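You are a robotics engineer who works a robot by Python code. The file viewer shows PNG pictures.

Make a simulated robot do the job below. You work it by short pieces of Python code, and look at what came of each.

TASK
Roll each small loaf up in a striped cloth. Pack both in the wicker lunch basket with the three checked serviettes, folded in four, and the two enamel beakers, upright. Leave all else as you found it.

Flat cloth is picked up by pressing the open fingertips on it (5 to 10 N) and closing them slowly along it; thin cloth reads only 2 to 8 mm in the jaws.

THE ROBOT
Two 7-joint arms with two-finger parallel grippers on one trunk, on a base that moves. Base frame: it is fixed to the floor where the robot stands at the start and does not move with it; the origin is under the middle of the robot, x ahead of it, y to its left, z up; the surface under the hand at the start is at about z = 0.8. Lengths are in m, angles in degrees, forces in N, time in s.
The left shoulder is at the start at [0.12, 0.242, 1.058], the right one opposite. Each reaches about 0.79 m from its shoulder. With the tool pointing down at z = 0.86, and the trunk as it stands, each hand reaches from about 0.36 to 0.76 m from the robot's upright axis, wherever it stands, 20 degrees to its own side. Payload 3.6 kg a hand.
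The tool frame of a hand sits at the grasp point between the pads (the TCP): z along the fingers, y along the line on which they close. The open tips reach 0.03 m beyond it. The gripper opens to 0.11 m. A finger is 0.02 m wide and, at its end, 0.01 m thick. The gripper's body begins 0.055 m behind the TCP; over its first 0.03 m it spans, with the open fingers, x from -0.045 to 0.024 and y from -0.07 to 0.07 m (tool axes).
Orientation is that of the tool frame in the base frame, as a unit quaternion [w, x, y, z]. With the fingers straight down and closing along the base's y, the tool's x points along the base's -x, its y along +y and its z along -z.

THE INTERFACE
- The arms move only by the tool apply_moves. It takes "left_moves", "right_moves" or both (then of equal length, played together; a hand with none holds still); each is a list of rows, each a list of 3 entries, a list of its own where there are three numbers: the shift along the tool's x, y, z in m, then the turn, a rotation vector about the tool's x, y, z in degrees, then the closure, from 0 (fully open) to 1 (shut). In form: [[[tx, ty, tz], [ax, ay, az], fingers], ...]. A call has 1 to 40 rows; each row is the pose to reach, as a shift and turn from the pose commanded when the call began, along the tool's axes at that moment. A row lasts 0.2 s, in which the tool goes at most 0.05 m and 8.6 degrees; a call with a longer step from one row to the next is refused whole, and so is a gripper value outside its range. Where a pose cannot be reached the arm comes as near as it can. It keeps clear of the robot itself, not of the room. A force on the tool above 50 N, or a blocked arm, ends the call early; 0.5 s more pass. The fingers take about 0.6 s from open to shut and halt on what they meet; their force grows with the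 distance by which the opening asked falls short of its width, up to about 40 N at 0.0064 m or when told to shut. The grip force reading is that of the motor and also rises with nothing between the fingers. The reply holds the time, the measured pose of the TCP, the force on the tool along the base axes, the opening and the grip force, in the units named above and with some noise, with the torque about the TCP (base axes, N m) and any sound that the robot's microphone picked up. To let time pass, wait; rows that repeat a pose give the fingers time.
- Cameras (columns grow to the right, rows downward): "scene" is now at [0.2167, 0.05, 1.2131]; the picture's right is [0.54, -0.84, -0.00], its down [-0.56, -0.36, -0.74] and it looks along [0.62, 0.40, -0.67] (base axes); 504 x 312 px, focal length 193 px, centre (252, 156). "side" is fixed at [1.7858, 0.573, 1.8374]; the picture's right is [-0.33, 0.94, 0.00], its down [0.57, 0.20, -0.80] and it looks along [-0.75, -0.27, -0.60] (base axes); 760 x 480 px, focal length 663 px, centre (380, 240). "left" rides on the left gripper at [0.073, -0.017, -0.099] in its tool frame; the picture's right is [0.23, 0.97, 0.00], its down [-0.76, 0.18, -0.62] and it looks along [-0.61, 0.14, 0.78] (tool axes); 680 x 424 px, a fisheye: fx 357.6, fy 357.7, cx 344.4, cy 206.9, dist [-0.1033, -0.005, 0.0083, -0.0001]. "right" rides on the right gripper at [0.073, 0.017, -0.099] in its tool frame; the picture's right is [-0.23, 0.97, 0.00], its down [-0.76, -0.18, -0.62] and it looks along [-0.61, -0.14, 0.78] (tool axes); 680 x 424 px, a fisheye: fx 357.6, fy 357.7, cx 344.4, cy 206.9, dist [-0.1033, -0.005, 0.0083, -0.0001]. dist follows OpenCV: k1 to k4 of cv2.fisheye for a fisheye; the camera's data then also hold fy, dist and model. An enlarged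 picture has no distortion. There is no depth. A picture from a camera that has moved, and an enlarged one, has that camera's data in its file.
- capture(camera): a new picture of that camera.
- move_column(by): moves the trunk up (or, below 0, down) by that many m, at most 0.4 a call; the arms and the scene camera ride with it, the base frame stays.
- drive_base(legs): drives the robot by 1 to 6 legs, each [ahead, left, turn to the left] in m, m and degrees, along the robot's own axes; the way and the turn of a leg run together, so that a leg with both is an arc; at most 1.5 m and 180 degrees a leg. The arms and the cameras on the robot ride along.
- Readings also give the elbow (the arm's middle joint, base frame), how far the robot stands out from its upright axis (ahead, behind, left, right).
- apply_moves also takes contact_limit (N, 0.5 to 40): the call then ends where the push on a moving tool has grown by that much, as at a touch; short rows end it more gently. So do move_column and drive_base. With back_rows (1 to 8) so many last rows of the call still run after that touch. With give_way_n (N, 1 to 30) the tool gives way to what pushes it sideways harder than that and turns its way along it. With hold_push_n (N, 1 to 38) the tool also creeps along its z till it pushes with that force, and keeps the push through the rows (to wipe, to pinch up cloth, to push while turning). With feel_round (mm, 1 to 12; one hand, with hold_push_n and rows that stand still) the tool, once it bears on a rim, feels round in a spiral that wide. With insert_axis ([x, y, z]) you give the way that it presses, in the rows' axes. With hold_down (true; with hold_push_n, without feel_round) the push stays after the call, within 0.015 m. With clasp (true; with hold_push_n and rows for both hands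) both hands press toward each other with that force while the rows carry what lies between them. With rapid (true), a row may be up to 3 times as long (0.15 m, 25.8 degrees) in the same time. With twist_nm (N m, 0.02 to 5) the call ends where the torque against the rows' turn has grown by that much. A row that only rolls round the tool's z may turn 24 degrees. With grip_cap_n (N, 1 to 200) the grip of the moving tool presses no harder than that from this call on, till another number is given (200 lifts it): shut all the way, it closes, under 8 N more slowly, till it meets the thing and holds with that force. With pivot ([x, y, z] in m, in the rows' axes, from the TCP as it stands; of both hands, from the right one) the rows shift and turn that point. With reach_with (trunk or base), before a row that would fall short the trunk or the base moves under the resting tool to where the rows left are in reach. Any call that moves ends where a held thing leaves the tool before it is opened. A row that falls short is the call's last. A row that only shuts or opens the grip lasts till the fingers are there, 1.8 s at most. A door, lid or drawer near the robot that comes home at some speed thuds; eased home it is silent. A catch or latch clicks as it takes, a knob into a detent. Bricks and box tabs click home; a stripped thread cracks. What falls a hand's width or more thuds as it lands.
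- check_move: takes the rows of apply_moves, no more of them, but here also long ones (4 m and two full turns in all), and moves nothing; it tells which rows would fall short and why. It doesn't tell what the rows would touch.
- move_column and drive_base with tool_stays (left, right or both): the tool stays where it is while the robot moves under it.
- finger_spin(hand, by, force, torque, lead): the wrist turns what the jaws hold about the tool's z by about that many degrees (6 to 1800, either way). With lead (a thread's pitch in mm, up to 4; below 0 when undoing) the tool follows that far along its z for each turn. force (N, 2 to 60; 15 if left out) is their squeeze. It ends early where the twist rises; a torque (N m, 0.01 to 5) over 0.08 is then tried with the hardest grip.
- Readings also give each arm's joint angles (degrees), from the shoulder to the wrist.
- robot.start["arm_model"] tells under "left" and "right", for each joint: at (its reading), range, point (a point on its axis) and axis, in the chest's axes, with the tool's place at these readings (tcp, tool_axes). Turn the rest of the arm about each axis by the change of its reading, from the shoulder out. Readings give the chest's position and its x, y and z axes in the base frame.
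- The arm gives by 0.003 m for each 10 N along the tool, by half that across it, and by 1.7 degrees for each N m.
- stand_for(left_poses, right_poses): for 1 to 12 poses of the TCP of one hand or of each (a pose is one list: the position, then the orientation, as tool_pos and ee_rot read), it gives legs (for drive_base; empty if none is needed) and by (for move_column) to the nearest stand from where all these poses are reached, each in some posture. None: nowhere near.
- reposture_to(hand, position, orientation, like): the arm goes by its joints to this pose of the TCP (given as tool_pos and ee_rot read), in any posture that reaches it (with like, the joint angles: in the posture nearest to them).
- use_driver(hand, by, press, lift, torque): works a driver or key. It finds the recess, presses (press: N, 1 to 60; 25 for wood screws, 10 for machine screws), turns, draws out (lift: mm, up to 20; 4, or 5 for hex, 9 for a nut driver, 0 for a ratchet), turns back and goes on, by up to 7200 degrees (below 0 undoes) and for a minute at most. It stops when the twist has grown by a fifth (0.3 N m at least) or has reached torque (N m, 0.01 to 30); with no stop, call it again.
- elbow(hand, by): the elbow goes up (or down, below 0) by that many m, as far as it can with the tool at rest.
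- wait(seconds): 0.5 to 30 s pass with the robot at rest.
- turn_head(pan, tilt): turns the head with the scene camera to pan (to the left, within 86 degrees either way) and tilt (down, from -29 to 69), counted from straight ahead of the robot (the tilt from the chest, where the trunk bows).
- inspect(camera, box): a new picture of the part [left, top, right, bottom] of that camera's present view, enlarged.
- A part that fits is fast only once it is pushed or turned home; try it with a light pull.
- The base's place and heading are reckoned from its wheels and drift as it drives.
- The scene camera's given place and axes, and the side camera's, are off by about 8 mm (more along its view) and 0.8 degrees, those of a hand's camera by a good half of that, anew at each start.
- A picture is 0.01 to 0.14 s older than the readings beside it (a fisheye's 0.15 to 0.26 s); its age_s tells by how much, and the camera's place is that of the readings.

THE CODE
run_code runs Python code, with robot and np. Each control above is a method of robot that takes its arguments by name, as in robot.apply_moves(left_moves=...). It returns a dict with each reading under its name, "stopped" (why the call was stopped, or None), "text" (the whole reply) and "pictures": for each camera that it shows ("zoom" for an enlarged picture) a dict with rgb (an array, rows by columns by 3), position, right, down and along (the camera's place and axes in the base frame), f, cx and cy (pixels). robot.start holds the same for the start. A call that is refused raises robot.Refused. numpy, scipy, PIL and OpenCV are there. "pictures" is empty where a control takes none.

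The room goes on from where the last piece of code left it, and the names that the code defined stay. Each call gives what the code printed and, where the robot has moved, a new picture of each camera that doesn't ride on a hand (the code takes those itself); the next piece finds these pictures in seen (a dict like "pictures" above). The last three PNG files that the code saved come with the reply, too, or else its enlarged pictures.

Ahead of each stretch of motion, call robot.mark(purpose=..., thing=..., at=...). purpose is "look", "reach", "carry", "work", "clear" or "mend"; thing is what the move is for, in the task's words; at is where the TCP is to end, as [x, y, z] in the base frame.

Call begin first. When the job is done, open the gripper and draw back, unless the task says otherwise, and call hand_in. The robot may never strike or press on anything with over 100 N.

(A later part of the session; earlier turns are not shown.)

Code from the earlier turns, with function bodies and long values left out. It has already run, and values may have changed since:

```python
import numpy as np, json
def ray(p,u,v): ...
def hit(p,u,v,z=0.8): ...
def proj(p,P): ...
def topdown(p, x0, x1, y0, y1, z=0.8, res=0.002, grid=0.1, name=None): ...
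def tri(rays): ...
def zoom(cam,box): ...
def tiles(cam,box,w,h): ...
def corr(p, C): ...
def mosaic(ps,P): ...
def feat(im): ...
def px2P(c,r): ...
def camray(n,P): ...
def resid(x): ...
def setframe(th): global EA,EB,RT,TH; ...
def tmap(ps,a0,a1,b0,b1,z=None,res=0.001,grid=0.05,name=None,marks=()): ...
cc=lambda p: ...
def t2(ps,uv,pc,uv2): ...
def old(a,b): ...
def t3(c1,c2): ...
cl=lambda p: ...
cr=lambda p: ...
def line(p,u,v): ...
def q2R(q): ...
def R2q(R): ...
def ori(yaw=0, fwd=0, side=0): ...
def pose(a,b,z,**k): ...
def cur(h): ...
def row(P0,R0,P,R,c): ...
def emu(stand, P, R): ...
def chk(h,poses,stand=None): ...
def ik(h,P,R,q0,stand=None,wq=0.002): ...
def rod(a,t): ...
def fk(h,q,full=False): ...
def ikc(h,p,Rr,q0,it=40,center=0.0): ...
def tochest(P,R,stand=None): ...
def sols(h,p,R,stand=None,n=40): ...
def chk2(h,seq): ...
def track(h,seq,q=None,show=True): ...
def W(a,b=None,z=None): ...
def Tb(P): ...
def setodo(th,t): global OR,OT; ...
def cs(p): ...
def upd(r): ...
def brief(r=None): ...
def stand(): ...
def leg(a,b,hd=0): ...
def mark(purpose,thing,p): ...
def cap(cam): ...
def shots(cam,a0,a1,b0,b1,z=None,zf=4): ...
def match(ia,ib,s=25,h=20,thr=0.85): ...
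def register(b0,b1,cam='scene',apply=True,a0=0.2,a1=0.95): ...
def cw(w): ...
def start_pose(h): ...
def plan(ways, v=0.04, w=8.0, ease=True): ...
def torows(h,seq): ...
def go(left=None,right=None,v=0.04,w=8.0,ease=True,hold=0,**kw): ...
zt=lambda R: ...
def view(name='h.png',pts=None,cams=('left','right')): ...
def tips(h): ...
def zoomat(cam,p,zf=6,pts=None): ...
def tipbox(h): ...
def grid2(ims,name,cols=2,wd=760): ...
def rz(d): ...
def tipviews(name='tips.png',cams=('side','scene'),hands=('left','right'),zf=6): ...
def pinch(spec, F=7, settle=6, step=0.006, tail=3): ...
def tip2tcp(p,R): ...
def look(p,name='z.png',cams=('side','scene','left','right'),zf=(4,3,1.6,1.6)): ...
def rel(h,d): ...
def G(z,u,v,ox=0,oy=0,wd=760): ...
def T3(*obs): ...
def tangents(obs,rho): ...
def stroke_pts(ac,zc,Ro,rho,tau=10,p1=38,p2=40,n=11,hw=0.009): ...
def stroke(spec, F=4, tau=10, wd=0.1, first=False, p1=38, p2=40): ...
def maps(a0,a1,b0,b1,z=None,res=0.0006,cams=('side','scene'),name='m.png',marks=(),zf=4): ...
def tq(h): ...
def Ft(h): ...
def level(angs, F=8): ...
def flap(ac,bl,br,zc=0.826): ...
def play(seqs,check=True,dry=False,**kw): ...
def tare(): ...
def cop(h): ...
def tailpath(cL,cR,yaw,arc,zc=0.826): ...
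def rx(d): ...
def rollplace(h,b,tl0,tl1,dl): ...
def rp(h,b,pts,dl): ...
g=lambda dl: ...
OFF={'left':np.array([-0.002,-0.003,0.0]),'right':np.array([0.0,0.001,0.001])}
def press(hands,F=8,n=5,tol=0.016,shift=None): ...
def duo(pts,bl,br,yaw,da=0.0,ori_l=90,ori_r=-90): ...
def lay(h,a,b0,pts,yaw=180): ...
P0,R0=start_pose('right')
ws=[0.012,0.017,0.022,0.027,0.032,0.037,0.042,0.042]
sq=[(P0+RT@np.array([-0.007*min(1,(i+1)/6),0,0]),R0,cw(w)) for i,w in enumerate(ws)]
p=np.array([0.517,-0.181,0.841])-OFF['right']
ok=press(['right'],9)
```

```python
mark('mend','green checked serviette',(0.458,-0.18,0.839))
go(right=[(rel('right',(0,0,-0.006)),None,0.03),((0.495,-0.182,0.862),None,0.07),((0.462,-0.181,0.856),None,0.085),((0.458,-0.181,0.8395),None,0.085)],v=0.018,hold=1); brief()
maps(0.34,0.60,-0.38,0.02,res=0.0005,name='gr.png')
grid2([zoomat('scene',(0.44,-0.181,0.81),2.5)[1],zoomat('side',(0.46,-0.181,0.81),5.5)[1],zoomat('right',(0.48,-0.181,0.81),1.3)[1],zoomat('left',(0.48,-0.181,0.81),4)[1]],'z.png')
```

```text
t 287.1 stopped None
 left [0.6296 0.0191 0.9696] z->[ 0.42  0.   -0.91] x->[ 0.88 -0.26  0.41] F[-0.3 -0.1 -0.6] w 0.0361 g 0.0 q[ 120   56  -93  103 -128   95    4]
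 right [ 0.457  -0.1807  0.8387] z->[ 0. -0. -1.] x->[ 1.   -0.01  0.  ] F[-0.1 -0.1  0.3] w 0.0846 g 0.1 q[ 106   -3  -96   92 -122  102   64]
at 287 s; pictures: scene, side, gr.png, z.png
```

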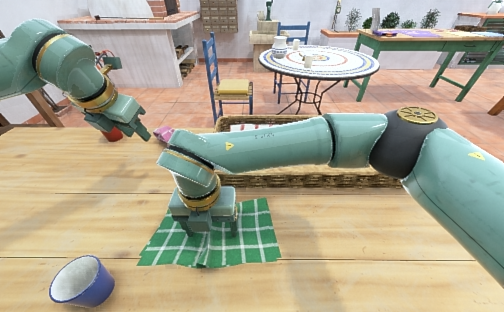

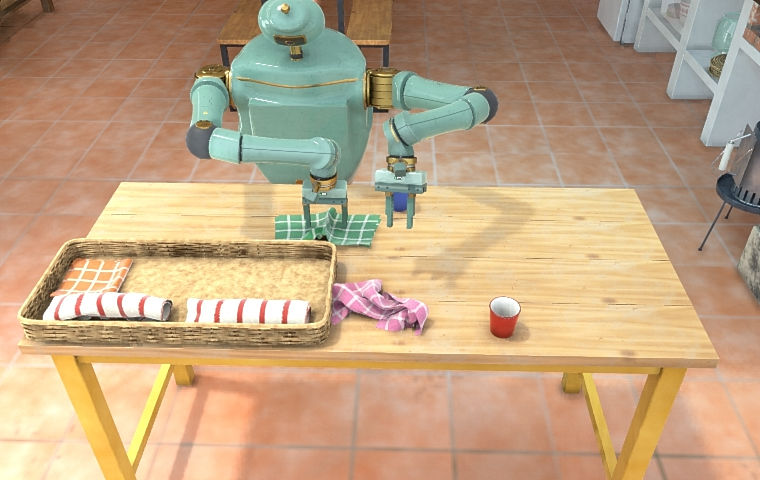

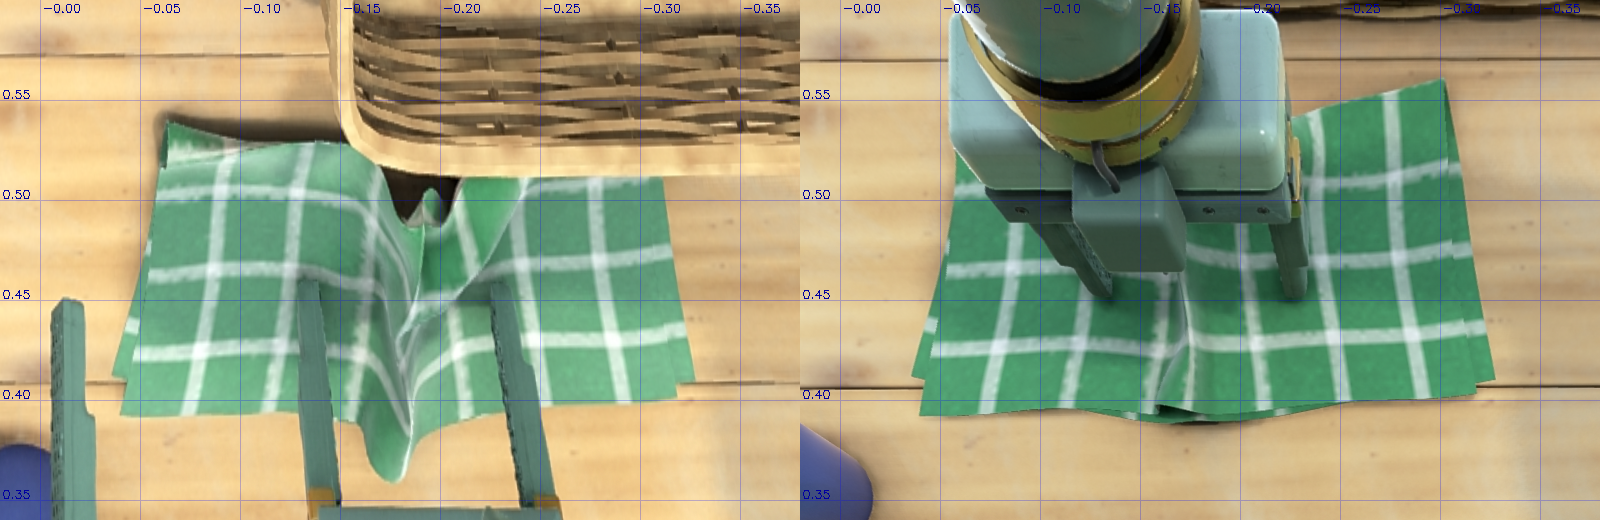

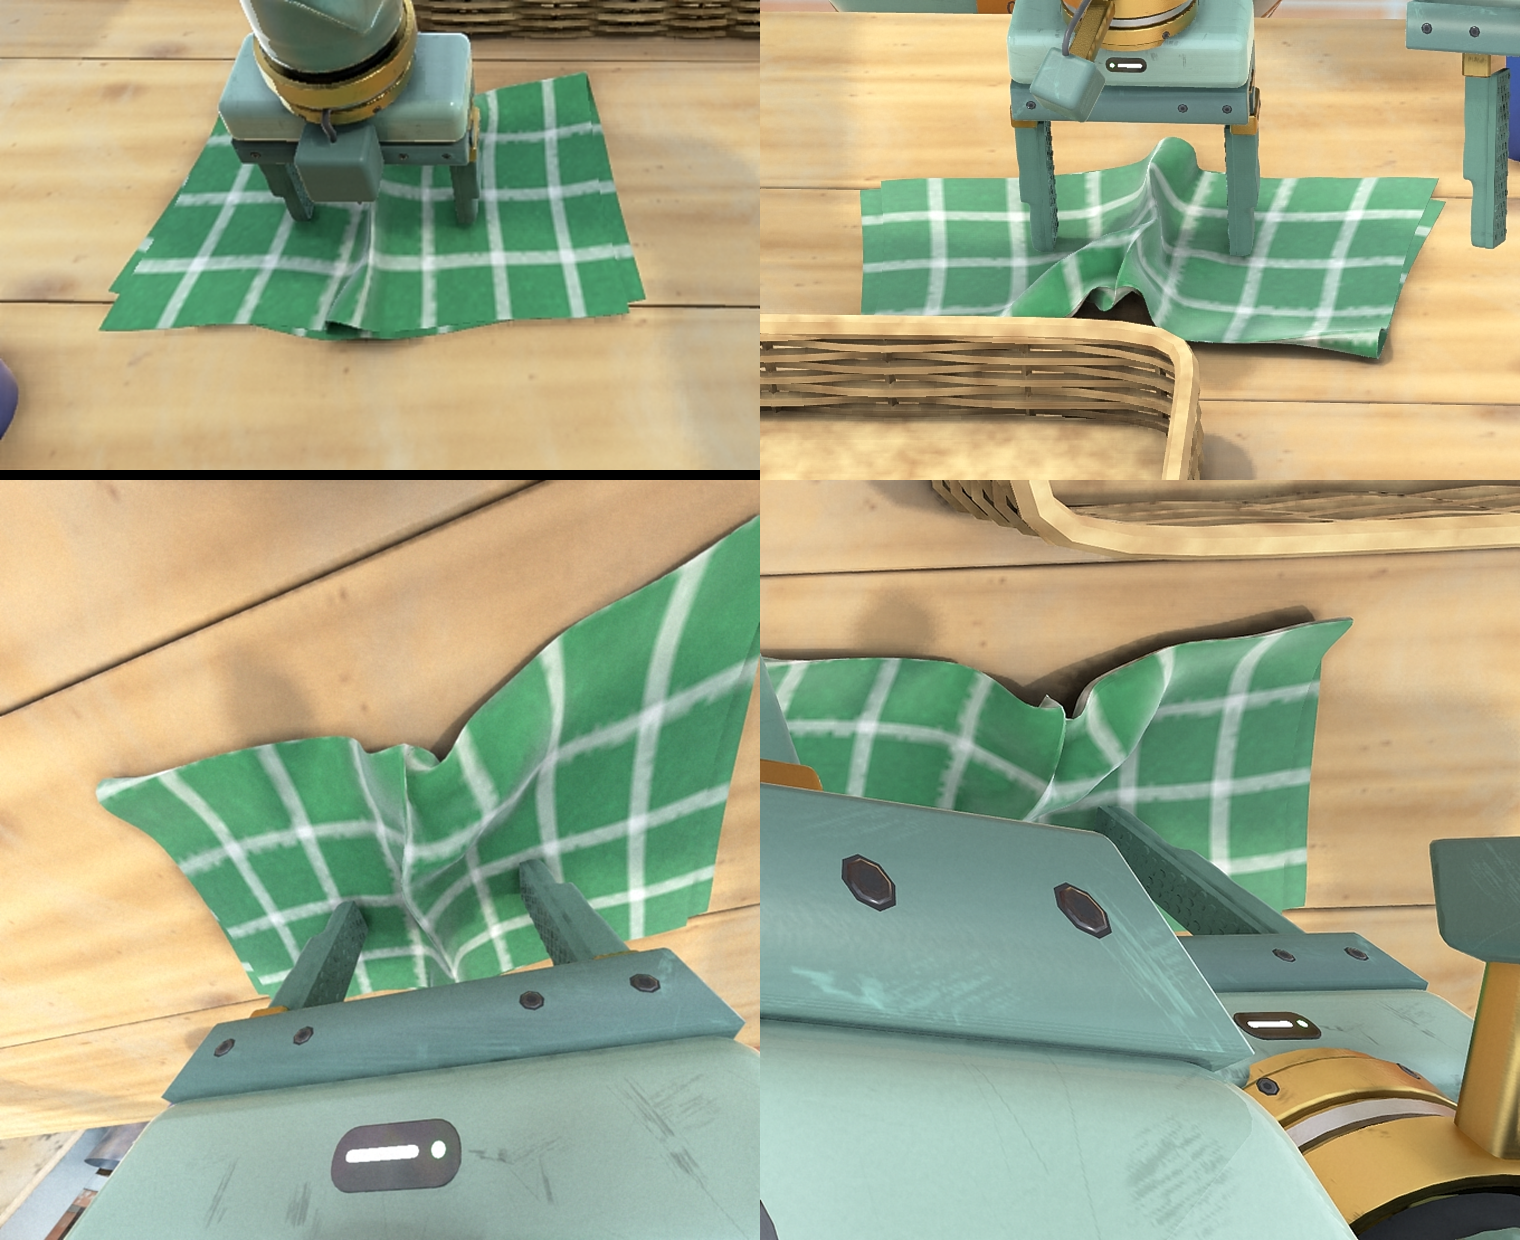

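```python
mark('work','green checked serviette',(0.463,-0.181,0.836))
P0,R0=start_pose('right'); P1=W((0.463,-0.1815,0.836))
ws=[0.08,0.072,0.064,0.056,0.048,0.041,0.034,0.028,0.022,0.016,0.010,0,0,0]
sq=[(P0+(P1-P0)*min(1,(i+1)/3),R0,cw(w)) for i,w in enumerate(ws)]
play({'right':sq}); brief()
i0=zoomat('scene',(0.44,-0.181,0.81),2.5)[1]; i1=zoomat('side',(0.46,-0.181,0.81),5.5)[1]
go(right=[(rel('right',(0,0,0.05)),None,None)],v=0.018); brief()
grid2([i0,i1,zoomat('scene',(0.44,-0.181,0.82),2.5)[1],zoomat('side',(0.46,-0.181,0.82),5.5)[1],zoomat('right',(0.48,-0.181,0.83),1.3)[1],zoomat('left',(0.48,-0.181,0.82),4)[1]],'z.png')
```

```text
t 291.2 stopped None
 left [0.6296 0.0193 0.9695] z->[ 0.42  0.   -0.91] x->[ 0.88 -0.26  0.41] F[-0.2 -0.  -0.4] w 0.0361 g 0.0 q[ 120   56  -93  103 -128   95    4]
 right [ 0.4625 -0.1813  0.8354] z->[-0. -0. -1.] x->[ 1.   -0.01 -0.  ] F[0.2 0.6 2. ] w 0.0024 g 29.7 q[ 106   -3  -96   90 -121  101   62]
t 292.4 stopped None
 left [0.6296 0.0191 0.9694] z->[ 0.42  0.   -0.91] x->[ 0.88 -0.26  0.41] F[-0.3 -0.1 -0.4] w 0.0361 g 0.0 q[ 120   56  -93  103 -128   95    4]
 right [ 0.463  -0.1809  0.8853] z->[-0. -0. -1.] x->[ 1.   -0.01 -0.  ] F[-0.1  0.   0.1] w 0.0024 g 29.1 q[ 112   -3  -93   90 -118  105   60]
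at 293 s; pictures: scene, side, z.png
```

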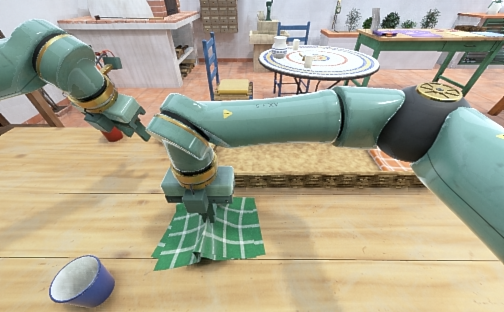

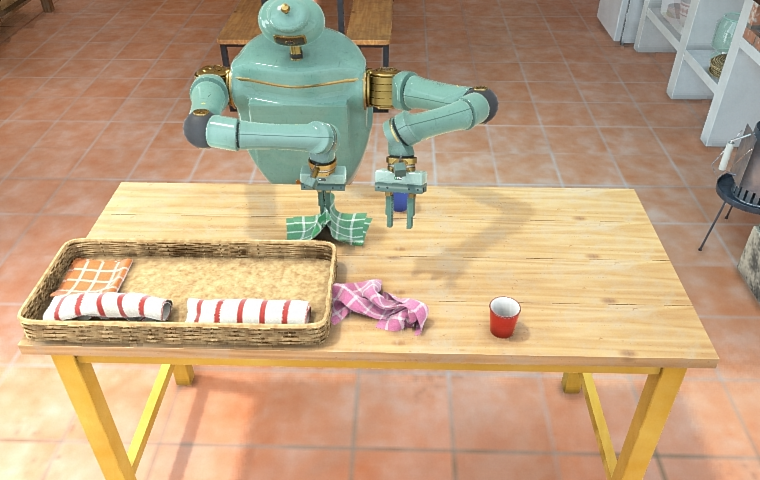

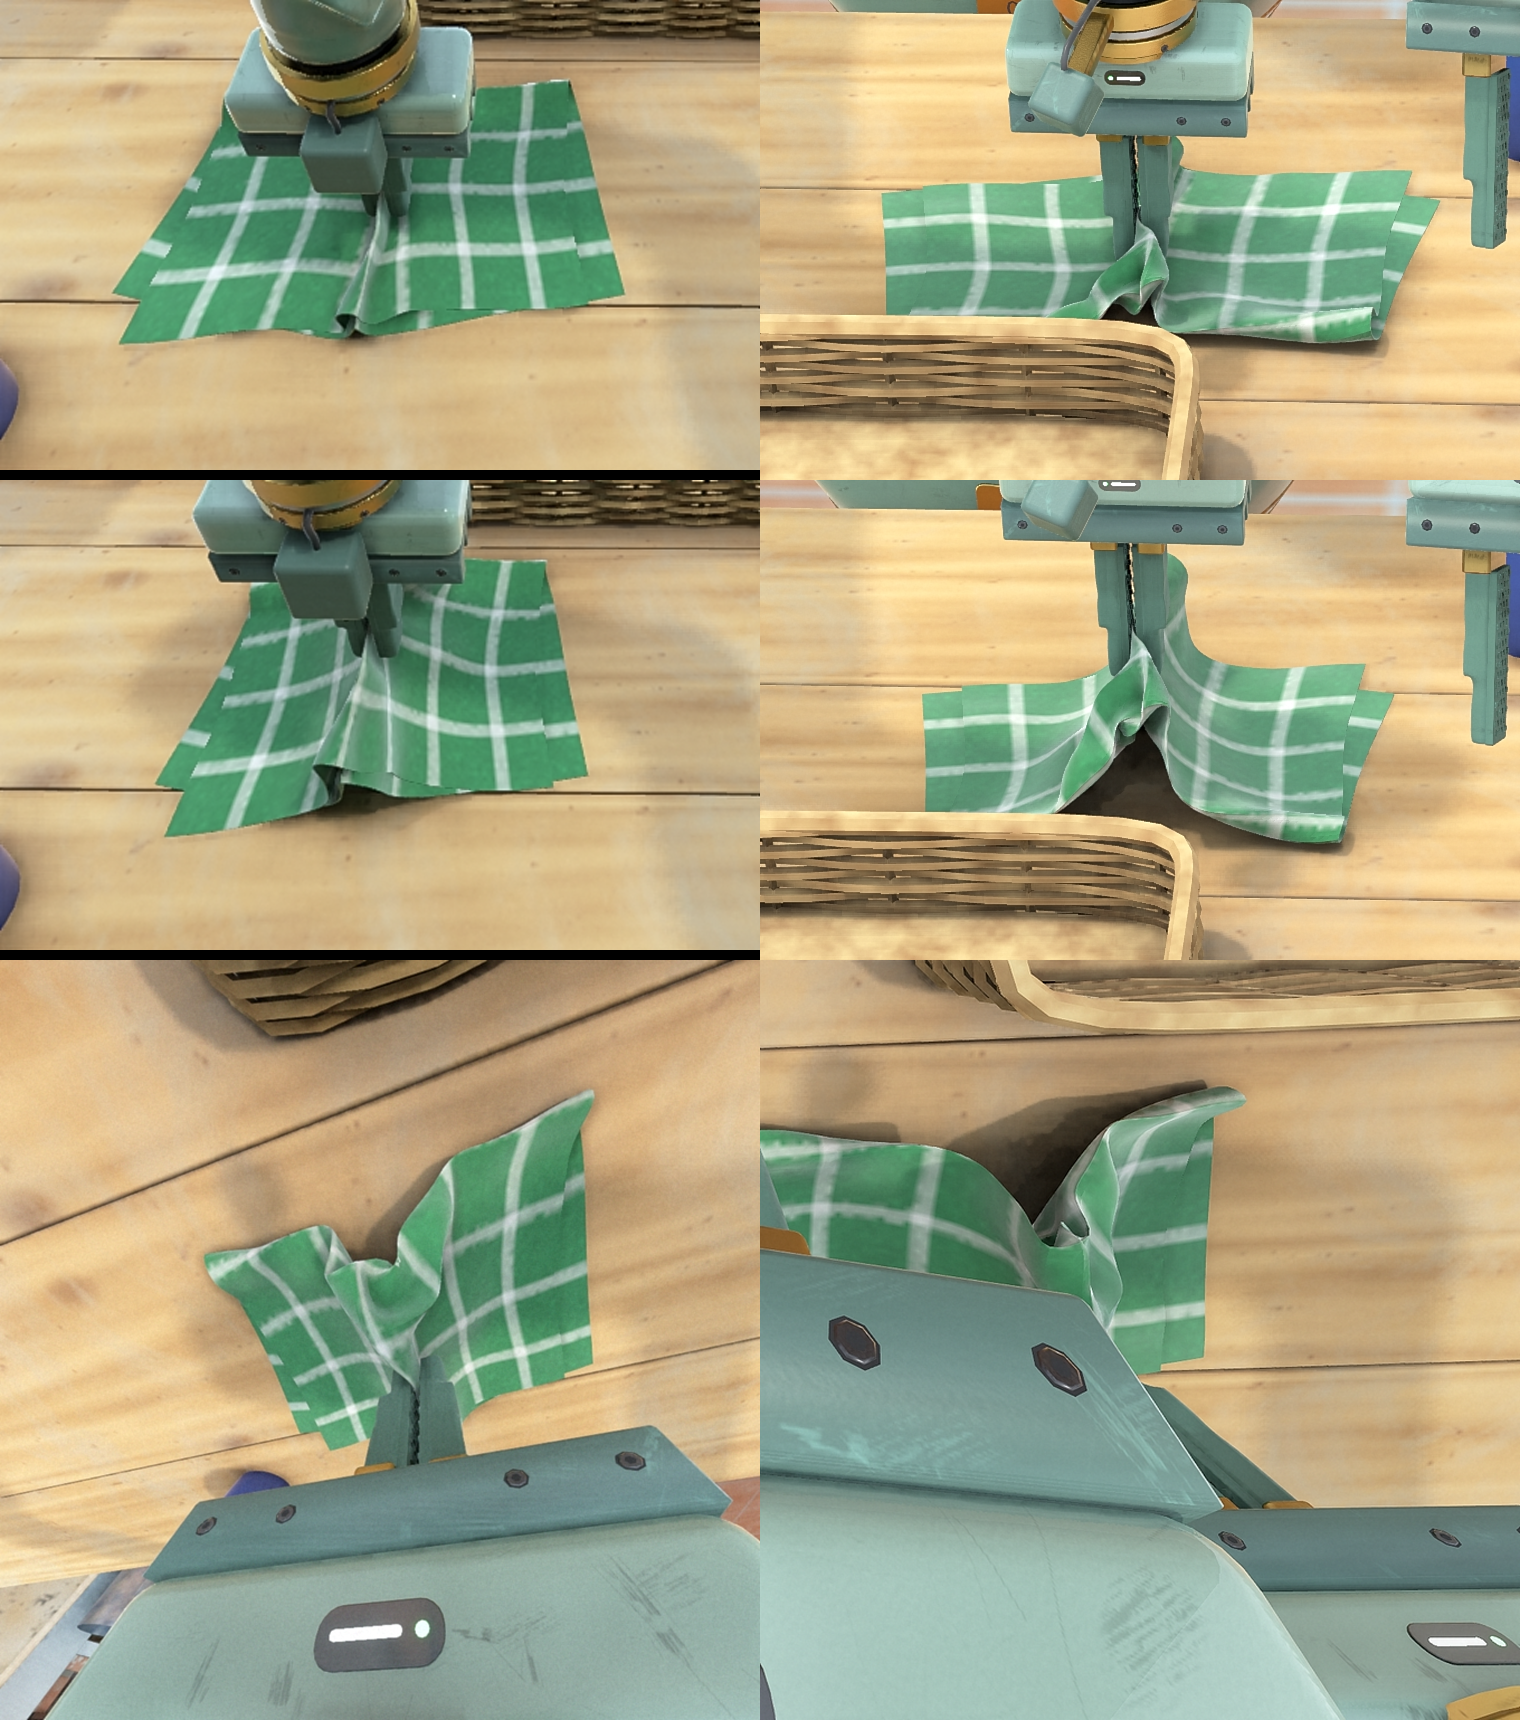

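```python
mark('carry','green checked serviette',(0.48,-0.19,1.045))
go(right=[((0.464,-0.181,0.96),None,None),((0.475,-0.19,1.045),None,None)],v=0.024,hold=1); brief()
grid2([zoomat('scene',(0.47,-0.19,0.93),2.2)[1],zoomat('side',(0.47,-0.19,0.94),5.5)[1],zoomat('right',(0.48,-0.19,0.95),1.3)[1],zoomat('left',(0.48,-0.19,0.93),2.5)[1]],'z.png')
```

```text
t 294.6 stopped None
 left [0.6296 0.0191 0.9695] z->[ 0.42  0.   -0.91] x->[ 0.88 -0.26  0.41] F[-0.1 -0.4 -0.5] w 0.0361 g 0.0 q[ 120   56  -93  103 -128   96    4]
 right [ 0.4747 -0.1899  1.0447] z->[ 0. -0. -1.] x->[1. 0. 0.] F[0.1 0.2 0.1] w 0.0024 g 29.6 q[ 130   -3  -85   80 -108  120   44]
at 295 s; pictures: scene, side, z.png
```

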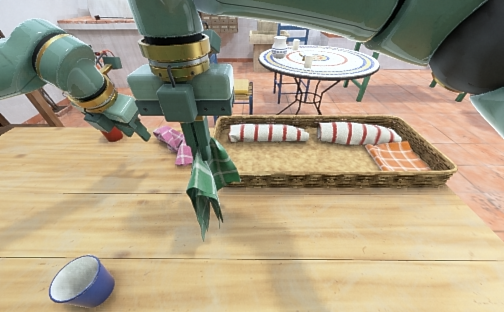

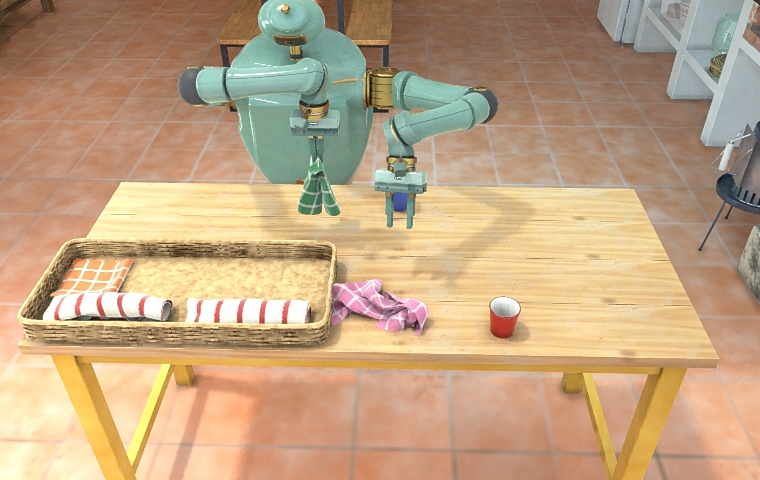

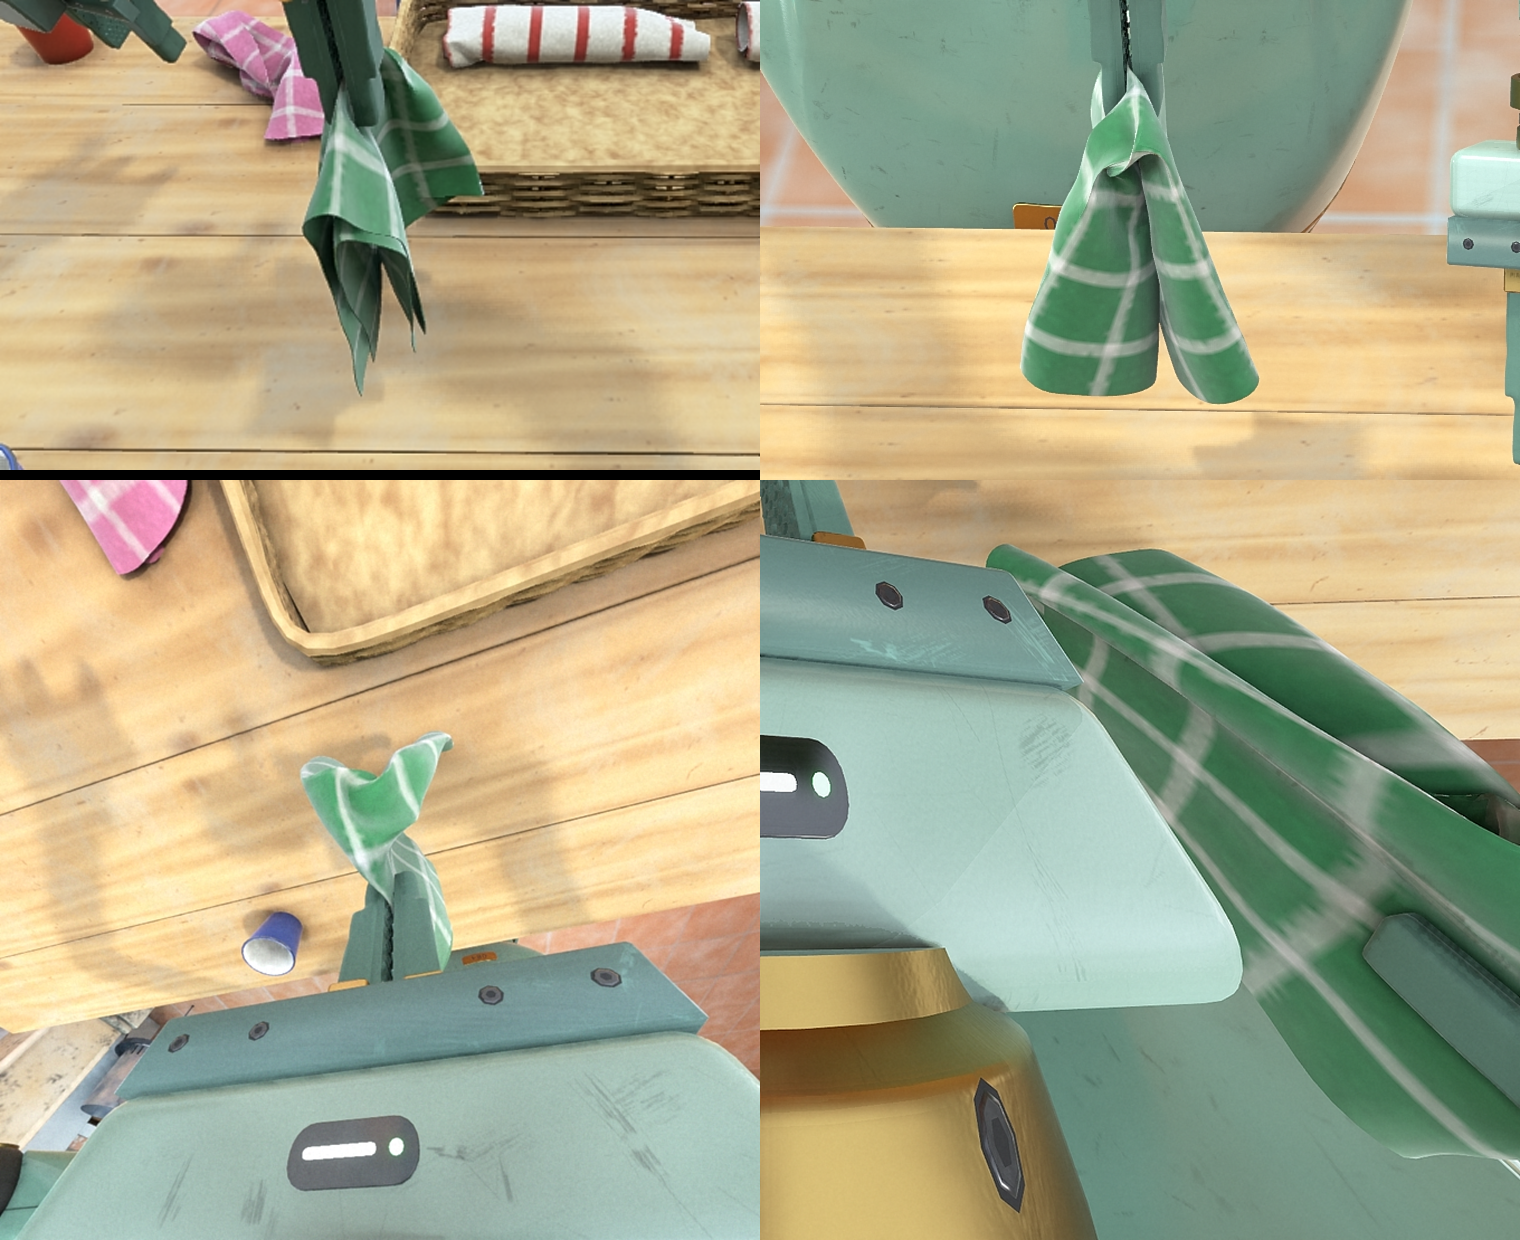

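```python
z1,i1=zoomat('side',(0.48,-0.19,0.93),6); z2,i2=zoomat('scene',(0.48,-0.19,0.92),2.6); z3,i3=zoomat('right',(0.52,-0.20,0.93),3)
grid2([i1,i2,i3],'z.png')
```

```text
at 295 s; pictures: z.png
```

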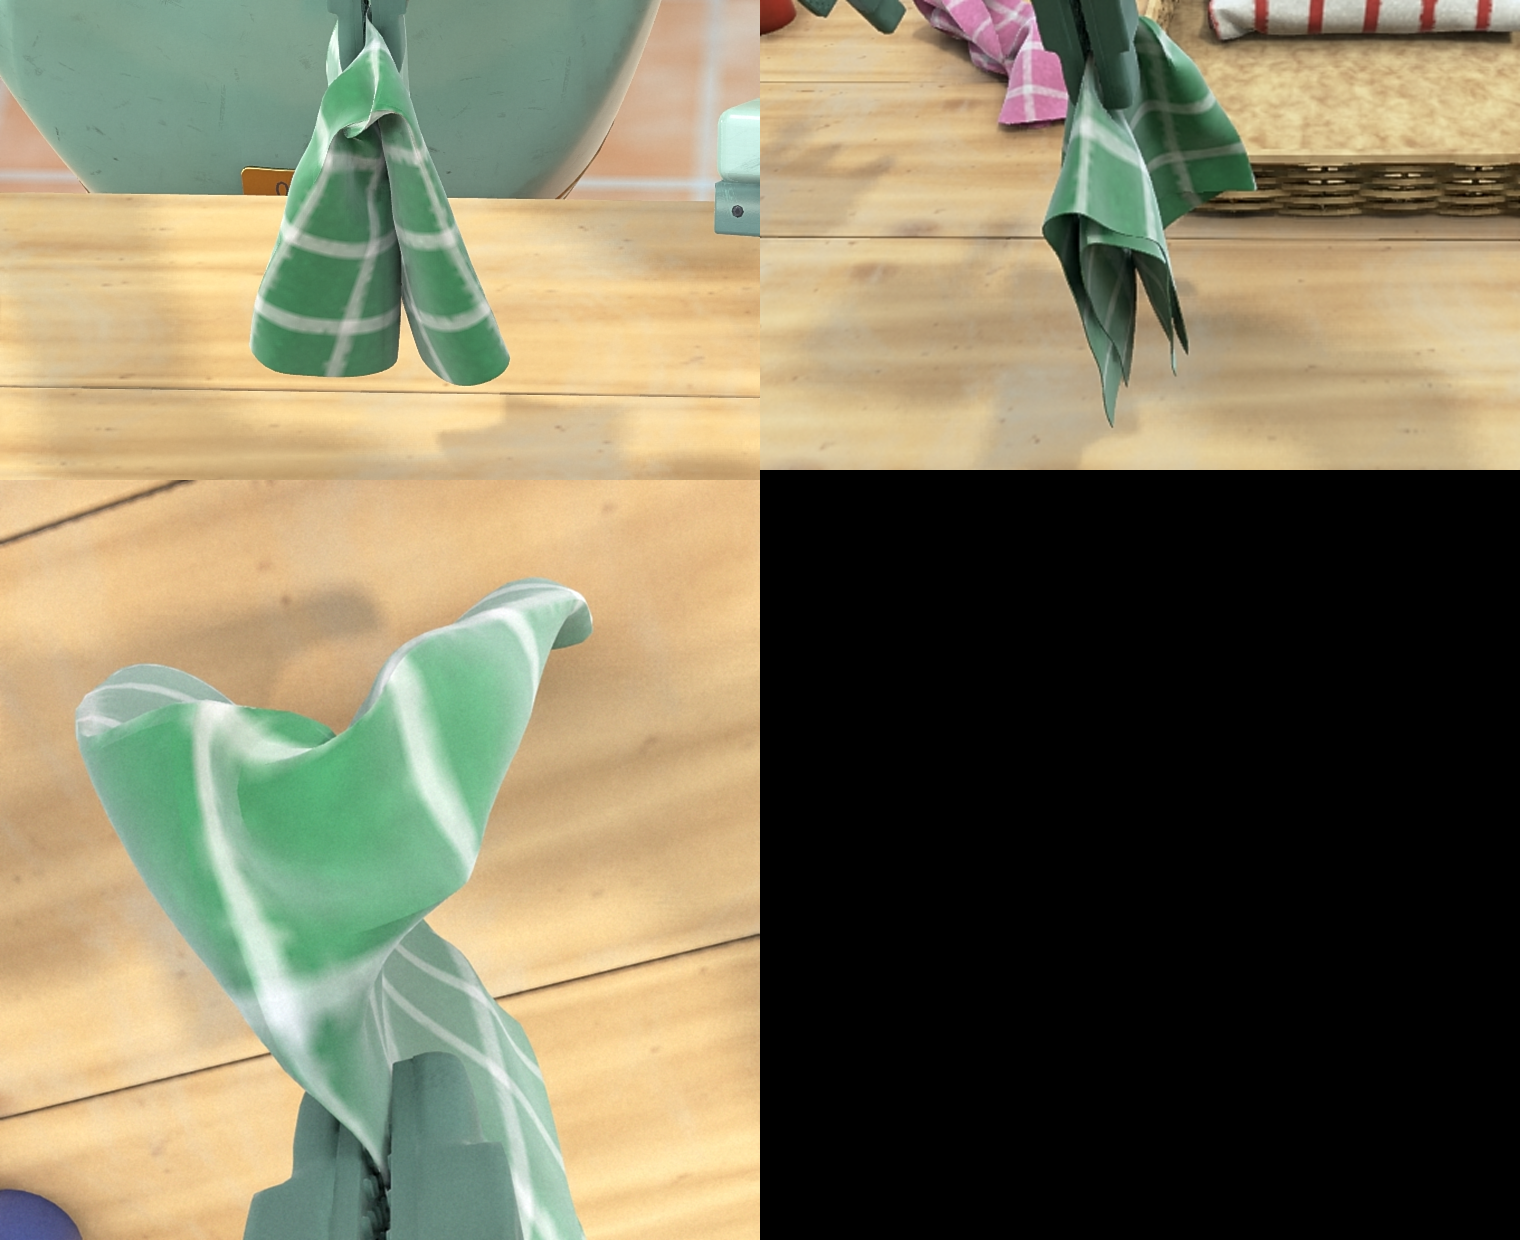

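```python
print('R crease tip',T3(G(z2,1254,190,760),G(z3,585,635,0,480)))
print('R scoop far',T3(G(z1,300,374),G(z3,520,580,0,480)))
print('L scoop far',T3(G(z1,465,385),G(z3,150,665,0,480)))
print('spine tip',T3(G(z1,352,135),G(z3,335,745,0,480)))
for nm,uv in [('hem1',(1112,427)),('hem2',(1127,386)),('hem3',(1175,375)),('hem4',(1187,353)),('hem spine',(1080,214)),('Rtip',(1254,190))]:
    for zz in (0.86,0.875,0.89,0.91,0.98):
        zq,u,v=G(z2,*uv,760)
        try: print(nm,zz,np.round(Tb(hit(zq,u,v,zz)),3),end=' | ')
        except Exception as e: print('err',e); break
    print()
```

```text
R crease tip (array([ 0.5177, -0.2414,  0.9114]), array([0.0005, 0.0005]))
R scoop far (array([ 0.5282, -0.2263,  0.8962]), array([0.0047, 0.0047]))
L scoop far (array([ 0.534 , -0.1512,  0.8965]), array([0.0012, 0.0012]))
spine tip (array([ 0.5241, -0.1942,  1.0096]), array([0.0014, 0.0014]))
hem1 0.86 [ 0.414 -0.178  0.86 ] | hem1 0.875 [ 0.407 -0.182  0.875] | hem1 0.89 [ 0.4   -0.186  0.89 ] | hem1 0.91 [ 0.391 -0.191  0.91 ] | hem1 0.98 [ 0.357 -0.21   0.98 ] | 
hem2 0.86 [ 0.435 -0.182  0.86 ] | hem2 0.875 [ 0.427 -0.185  0.875] | hem2 0.89 [ 0.419 -0.189  0.89 ] | hem2 0.91 [ 0.408 -0.194  0.91 ] | hem2 0.98 [ 0.371 -0.212  0.98 ] | 
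hem3 0.86 [ 0.441 -0.205  0.86 ] | hem3 0.875 [ 0.432 -0.207  0.875] | hem3 0.89 [ 0.424 -0.21   0.89 ] | hem3 0.91 [ 0.413 -0.214  0.91 ] | hem3 0.98 [ 0.375 -0.227  0.98 ] | 
hem4 0.86 [ 0.453 -0.209  0.86 ] | hem4 0.875 [ 0.444 -0.212  0.875] | hem4 0.89 [ 0.435 -0.214  0.89 ] | hem4 0.91 [ 0.424 -0.218  0.91 ] | hem4 0.98 [ 0.383 -0.23   0.98 ] | 
hem spine 0.86 [ 0.544 -0.133  0.86 ] | hem spine 0.875 [ 0.531 -0.139  0.875] | hem spine 0.89 [ 0.519 -0.145  0.89 ] | hem spine 0.91 [ 0.502 -0.152  0.91 ] | hem spine 0.98 [ 0.443 -0.18   0.98 ] | 
Rtip 0.86 [ 0.564 -0.237  0.86 ] | Rtip 0.875 [ 0.55  -0.238  0.875] | Rtip 0.89 [ 0.537 -0.24   0.89 ] | Rtip 0.91 [ 0.519 -0.242  0.91 ] | Rtip 0.98 [ 0.456 -0.248  0.98 ] |
at 295 s; pictures: none, as the robot has not moved
```

```python
def lay2(h,pts,yaw0=-180):
    out=[]
    for a,b,z,yo,sd,*fw in pts:
        Rr=ori(yaw0+yo,fw[0] if fw else 0,sd); out.append((tip2tcp((a,b,z),Rr)-OFF[h],Rr,None))
    return out
P=lay2('right',[(0.59,-0.215,1.03,18,6,2),(0.678,-0.245,1.005,35,12,5),(0.688,-0.265,0.948,35,12,3),(0.688,-0.30,0.922,35,14),(0.688,-0.37,0.908,32,18),(0.688,-0.43,0.895,17,23)])
go(right=P,dry=True)
mark('carry','green checked serviette',(0.688,-0.61,0.85))
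go(right=P[:5],v=[0.035,0.03,0.022,0.02,0.02]); brief()
grid2([zoomat('scene',(0.69,-0.33,0.85),3.5)[1],zoomat('side',(0.69,-0.33,0.85),6)[1],zoomat('right',(0.69,-0.33,0.83),1.4)[1],zoomat('left',(0.69,-0.30,0.83),3)[1]],'z.png')
```

```text
13 rows every row is in reach
t 298.8 stopped None
 left [0.6298 0.0194 0.9694] z->[ 0.42  0.   -0.91] x->[ 0.88 -0.26  0.41] F[-0.1 -0.3 -0.1] w 0.0361 g 0.1 q[ 120   56  -93  103 -128   95    4]
 right [ 0.6871 -0.3804  0.9342] z->[-0.    0.31 -0.95] x->[0.85 0.5  0.16] F[-0.4  0.1 -0.2] w 0.0024 g 29.8 q[ 113   20  -91   58 -102  100  -25]
at 299 s; pictures: scene, side, z.png
```

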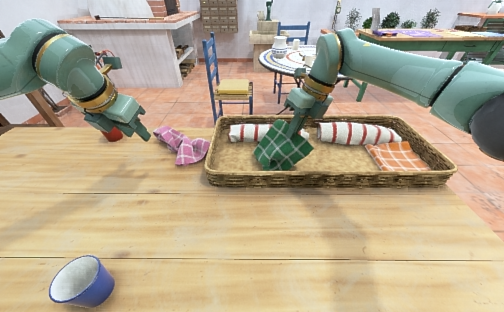

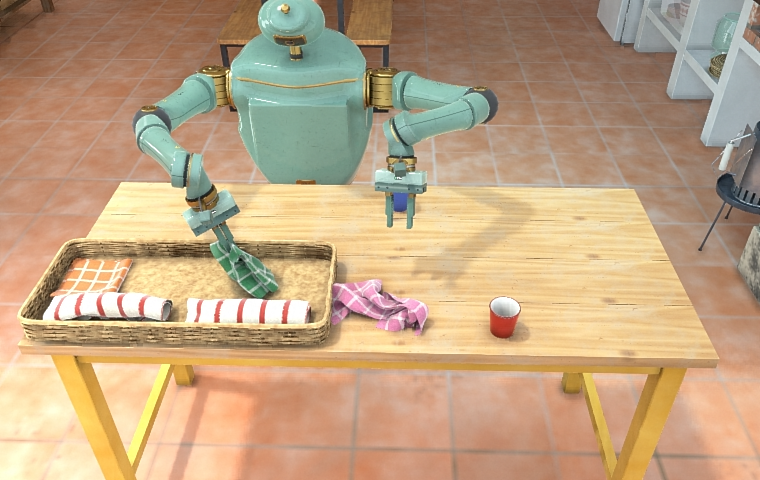

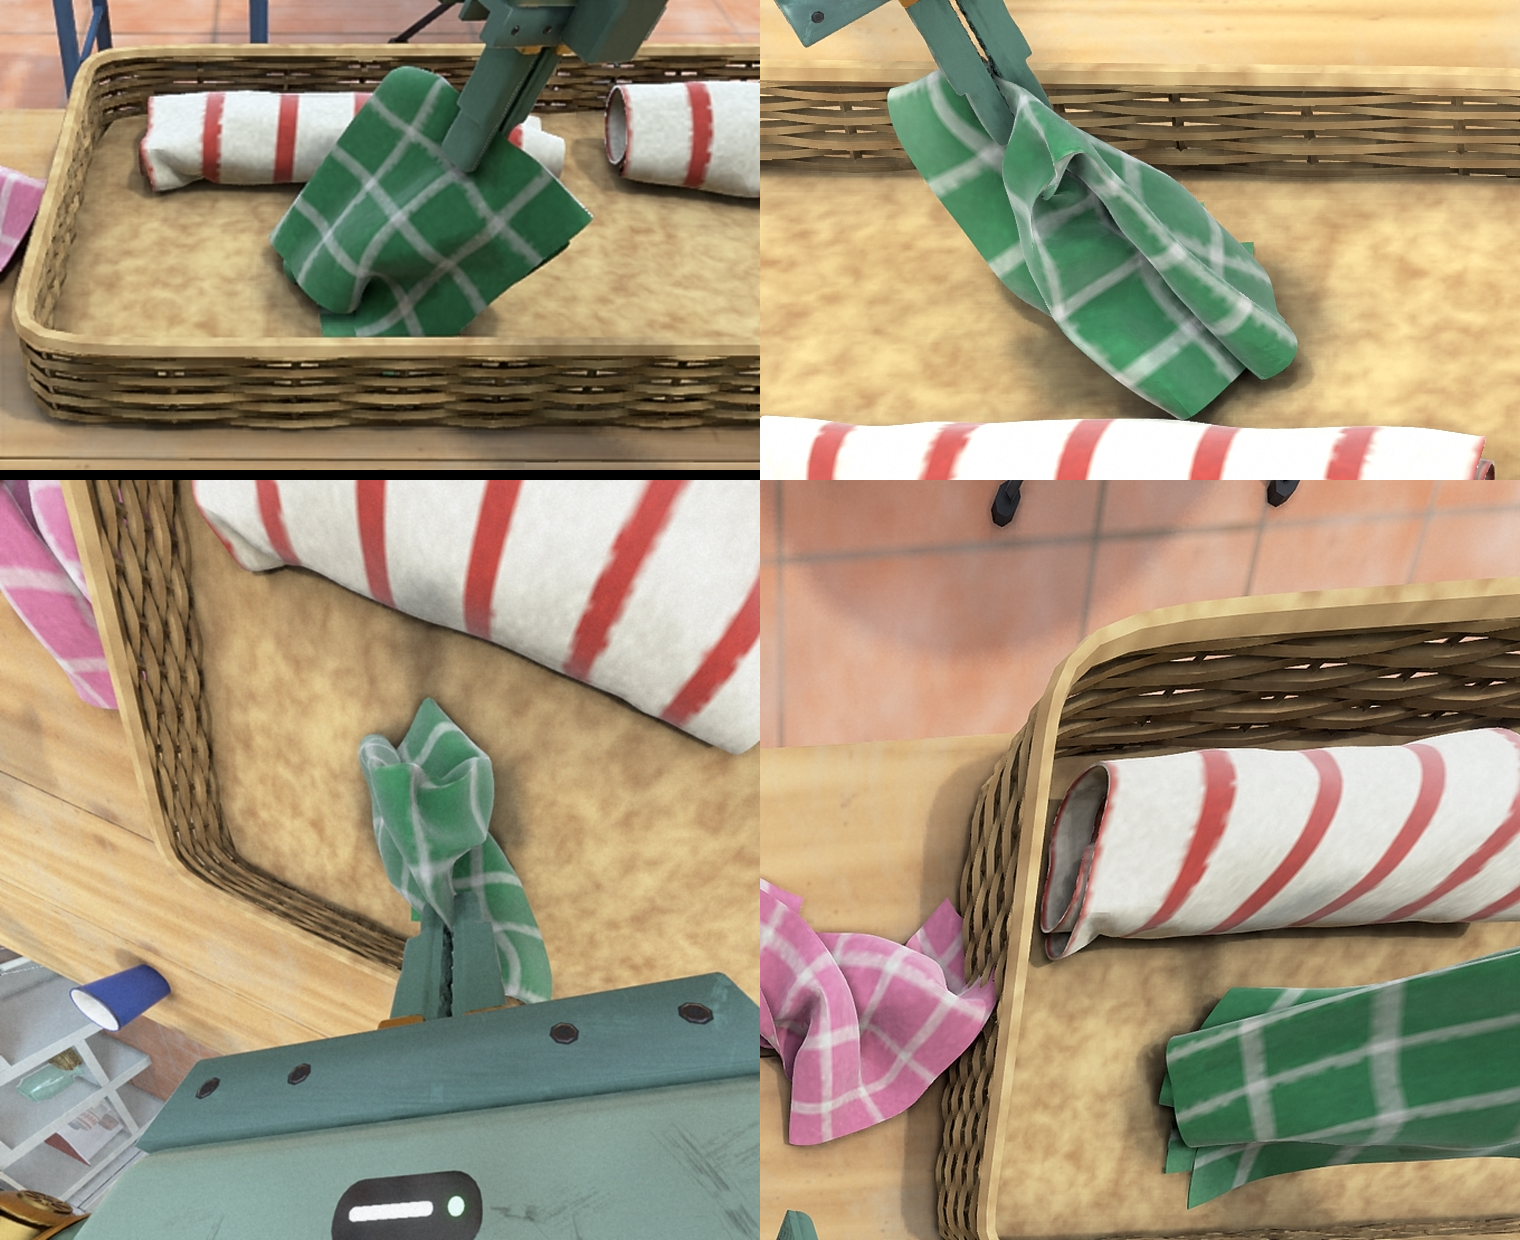

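```python
P=lay2('right',[(0.689,-0.43,0.897,15,23),(0.69,-0.49,0.878,-2,29),(0.69,-0.55,0.848,-4,34),(0.69,-0.592,0.825,-2,35)])
go(right=P,v=0.018,w=5,hold=1); brief()
grid2([zoomat('scene',(0.69,-0.53,0.82),4)[1],zoomat('side',(0.69,-0.53,0.82),6)[1],zoomat('right',(0.69,-0.54,0.82),1.6)[1],zoomat('left',(0.69,-0.50,0.82),5)[1]],'z.png')
```

```text
t 302.3 stopped None
 left [0.6298 0.0191 0.9695] z->[ 0.42  0.   -0.91] x->[ 0.88 -0.26  0.41] F[-0.1 -0.3 -0.4] w 0.0361 g 0.0 q[ 120   56  -93  103 -128   96    4]
 right [ 0.6889 -0.6102  0.8474] z->[ 0.    0.57 -0.82] x->[ 1.   -0.03 -0.02] F[-0.9 -0.1  0.3] w 0.0024 g 29.1 q[ 99  39 -86  39 -90 104 -34]
at 302 s; pictures: scene, side, z.png
```

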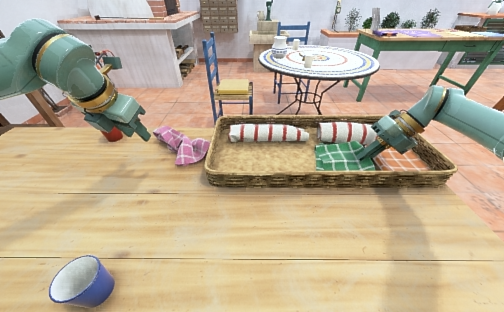

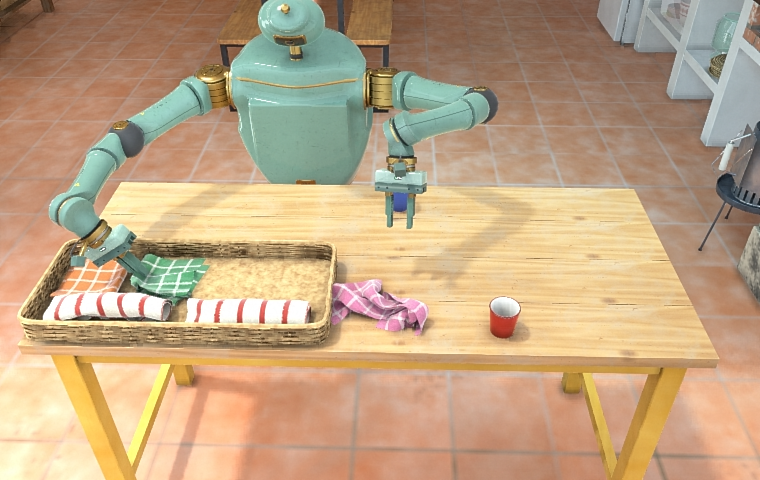

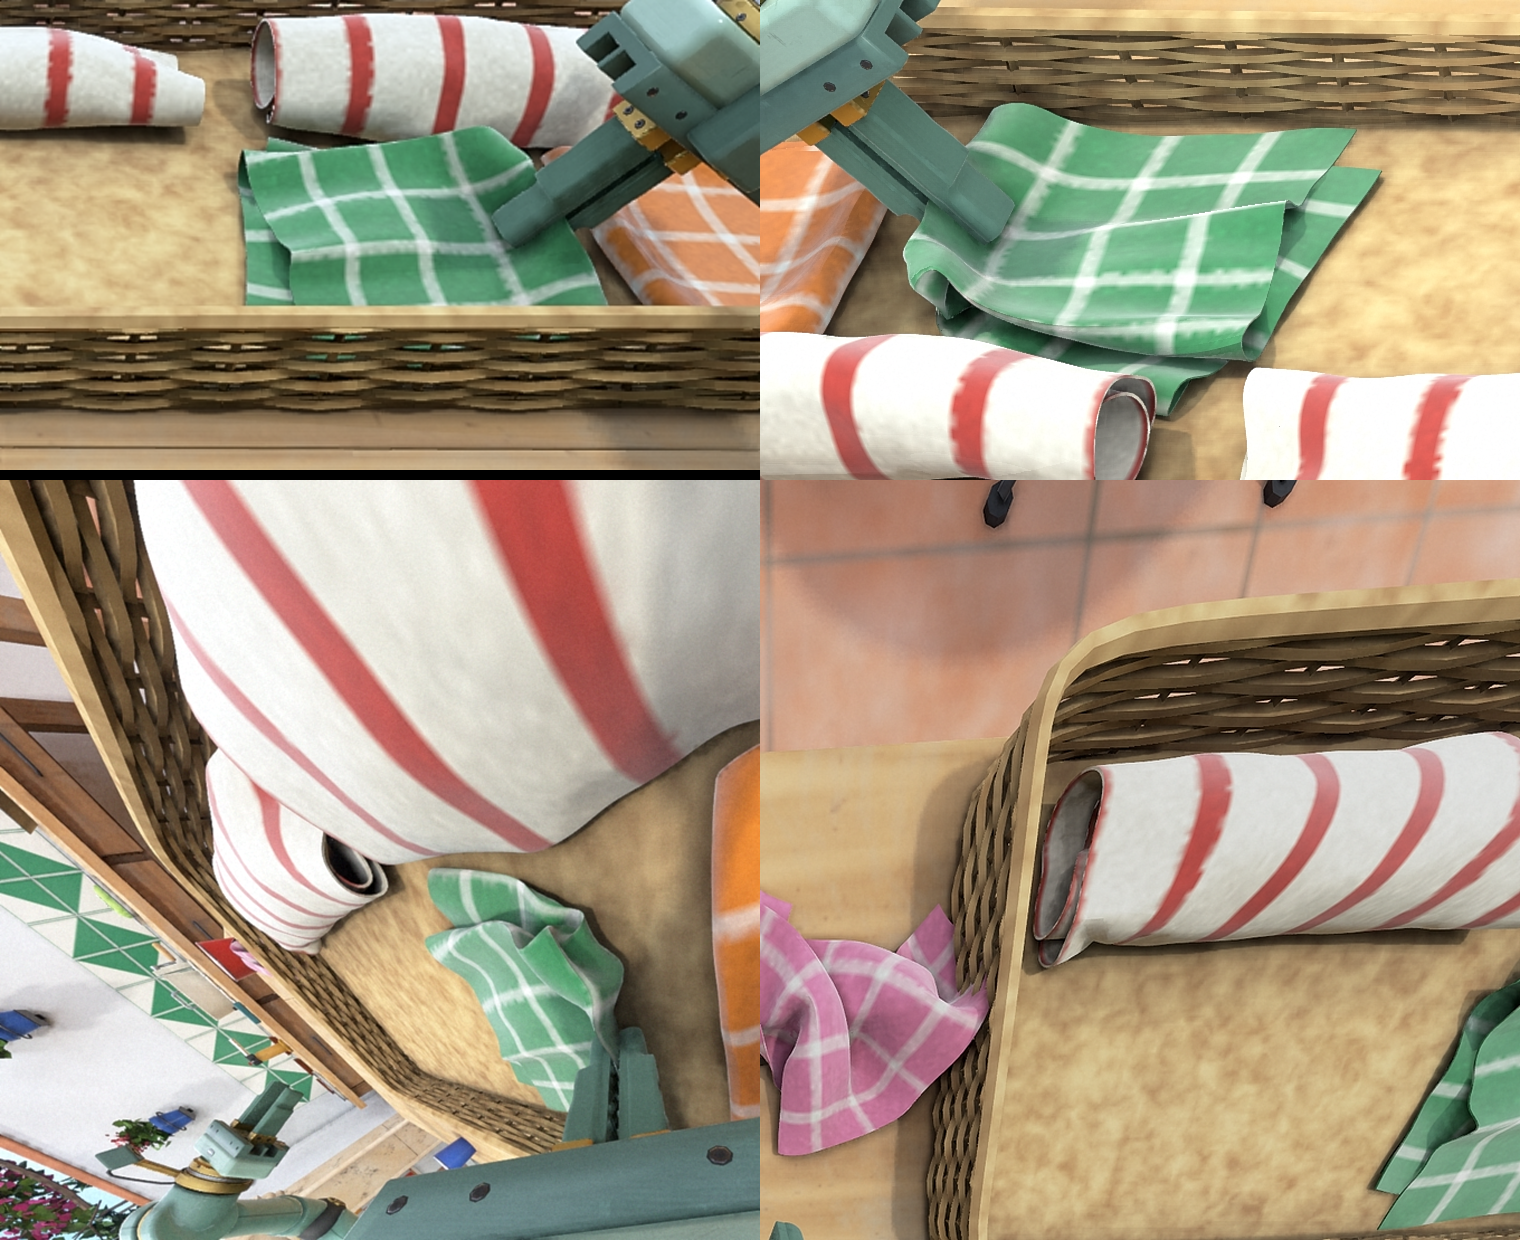

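```python
mark('clear','green checked serviette',(0.68,-0.645,0.90))
go(right=[(rel('right',(0,-0.006,0.004)),None,0.028)],ease=False,hold=1)
zr=zt(cur('right')[1])
go(right=[(rel('right',-0.035*zr),None,None),((0.675,-0.635,0.915),ori(-180,6,18),0.02)],v=[0.02,0.03]); brief()
maps(0.58,0.80,-0.68,-0.40,z=0.815,cams=('side','scene'),zf=5,res=0.0004,name='m2.png')
z1,i1=zoomat('side',(0.69,-0.54,0.82),6); z2,i2=zoomat('scene',(0.69,-0.54,0.82),5); z3,i3=zoomat('right',(0.70,-0.55,0.82),2)
grid2([i1,i2,i3],'z.png')
```

```text
t 304.6 stopped None
 left [0.6297 0.0191 0.9694] z->[ 0.42  0.   -0.91] x->[ 0.88 -0.26  0.41] F[ 0.3 -0.4 -0.2] w 0.0361 g 0.2 q[ 120   56  -93  103 -128   95    4]
 right [ 0.6737 -0.635   0.9138] z->[ 0.11  0.31 -0.95] x->[ 0.99 -0.04  0.1 ] F[-0.3 -0.4  0.5] w 0.0215 g 0.0 q[ 110   49  -91   63 -104  100  -16]
at 305 s; pictures: scene, side, m2.png, z.png
```

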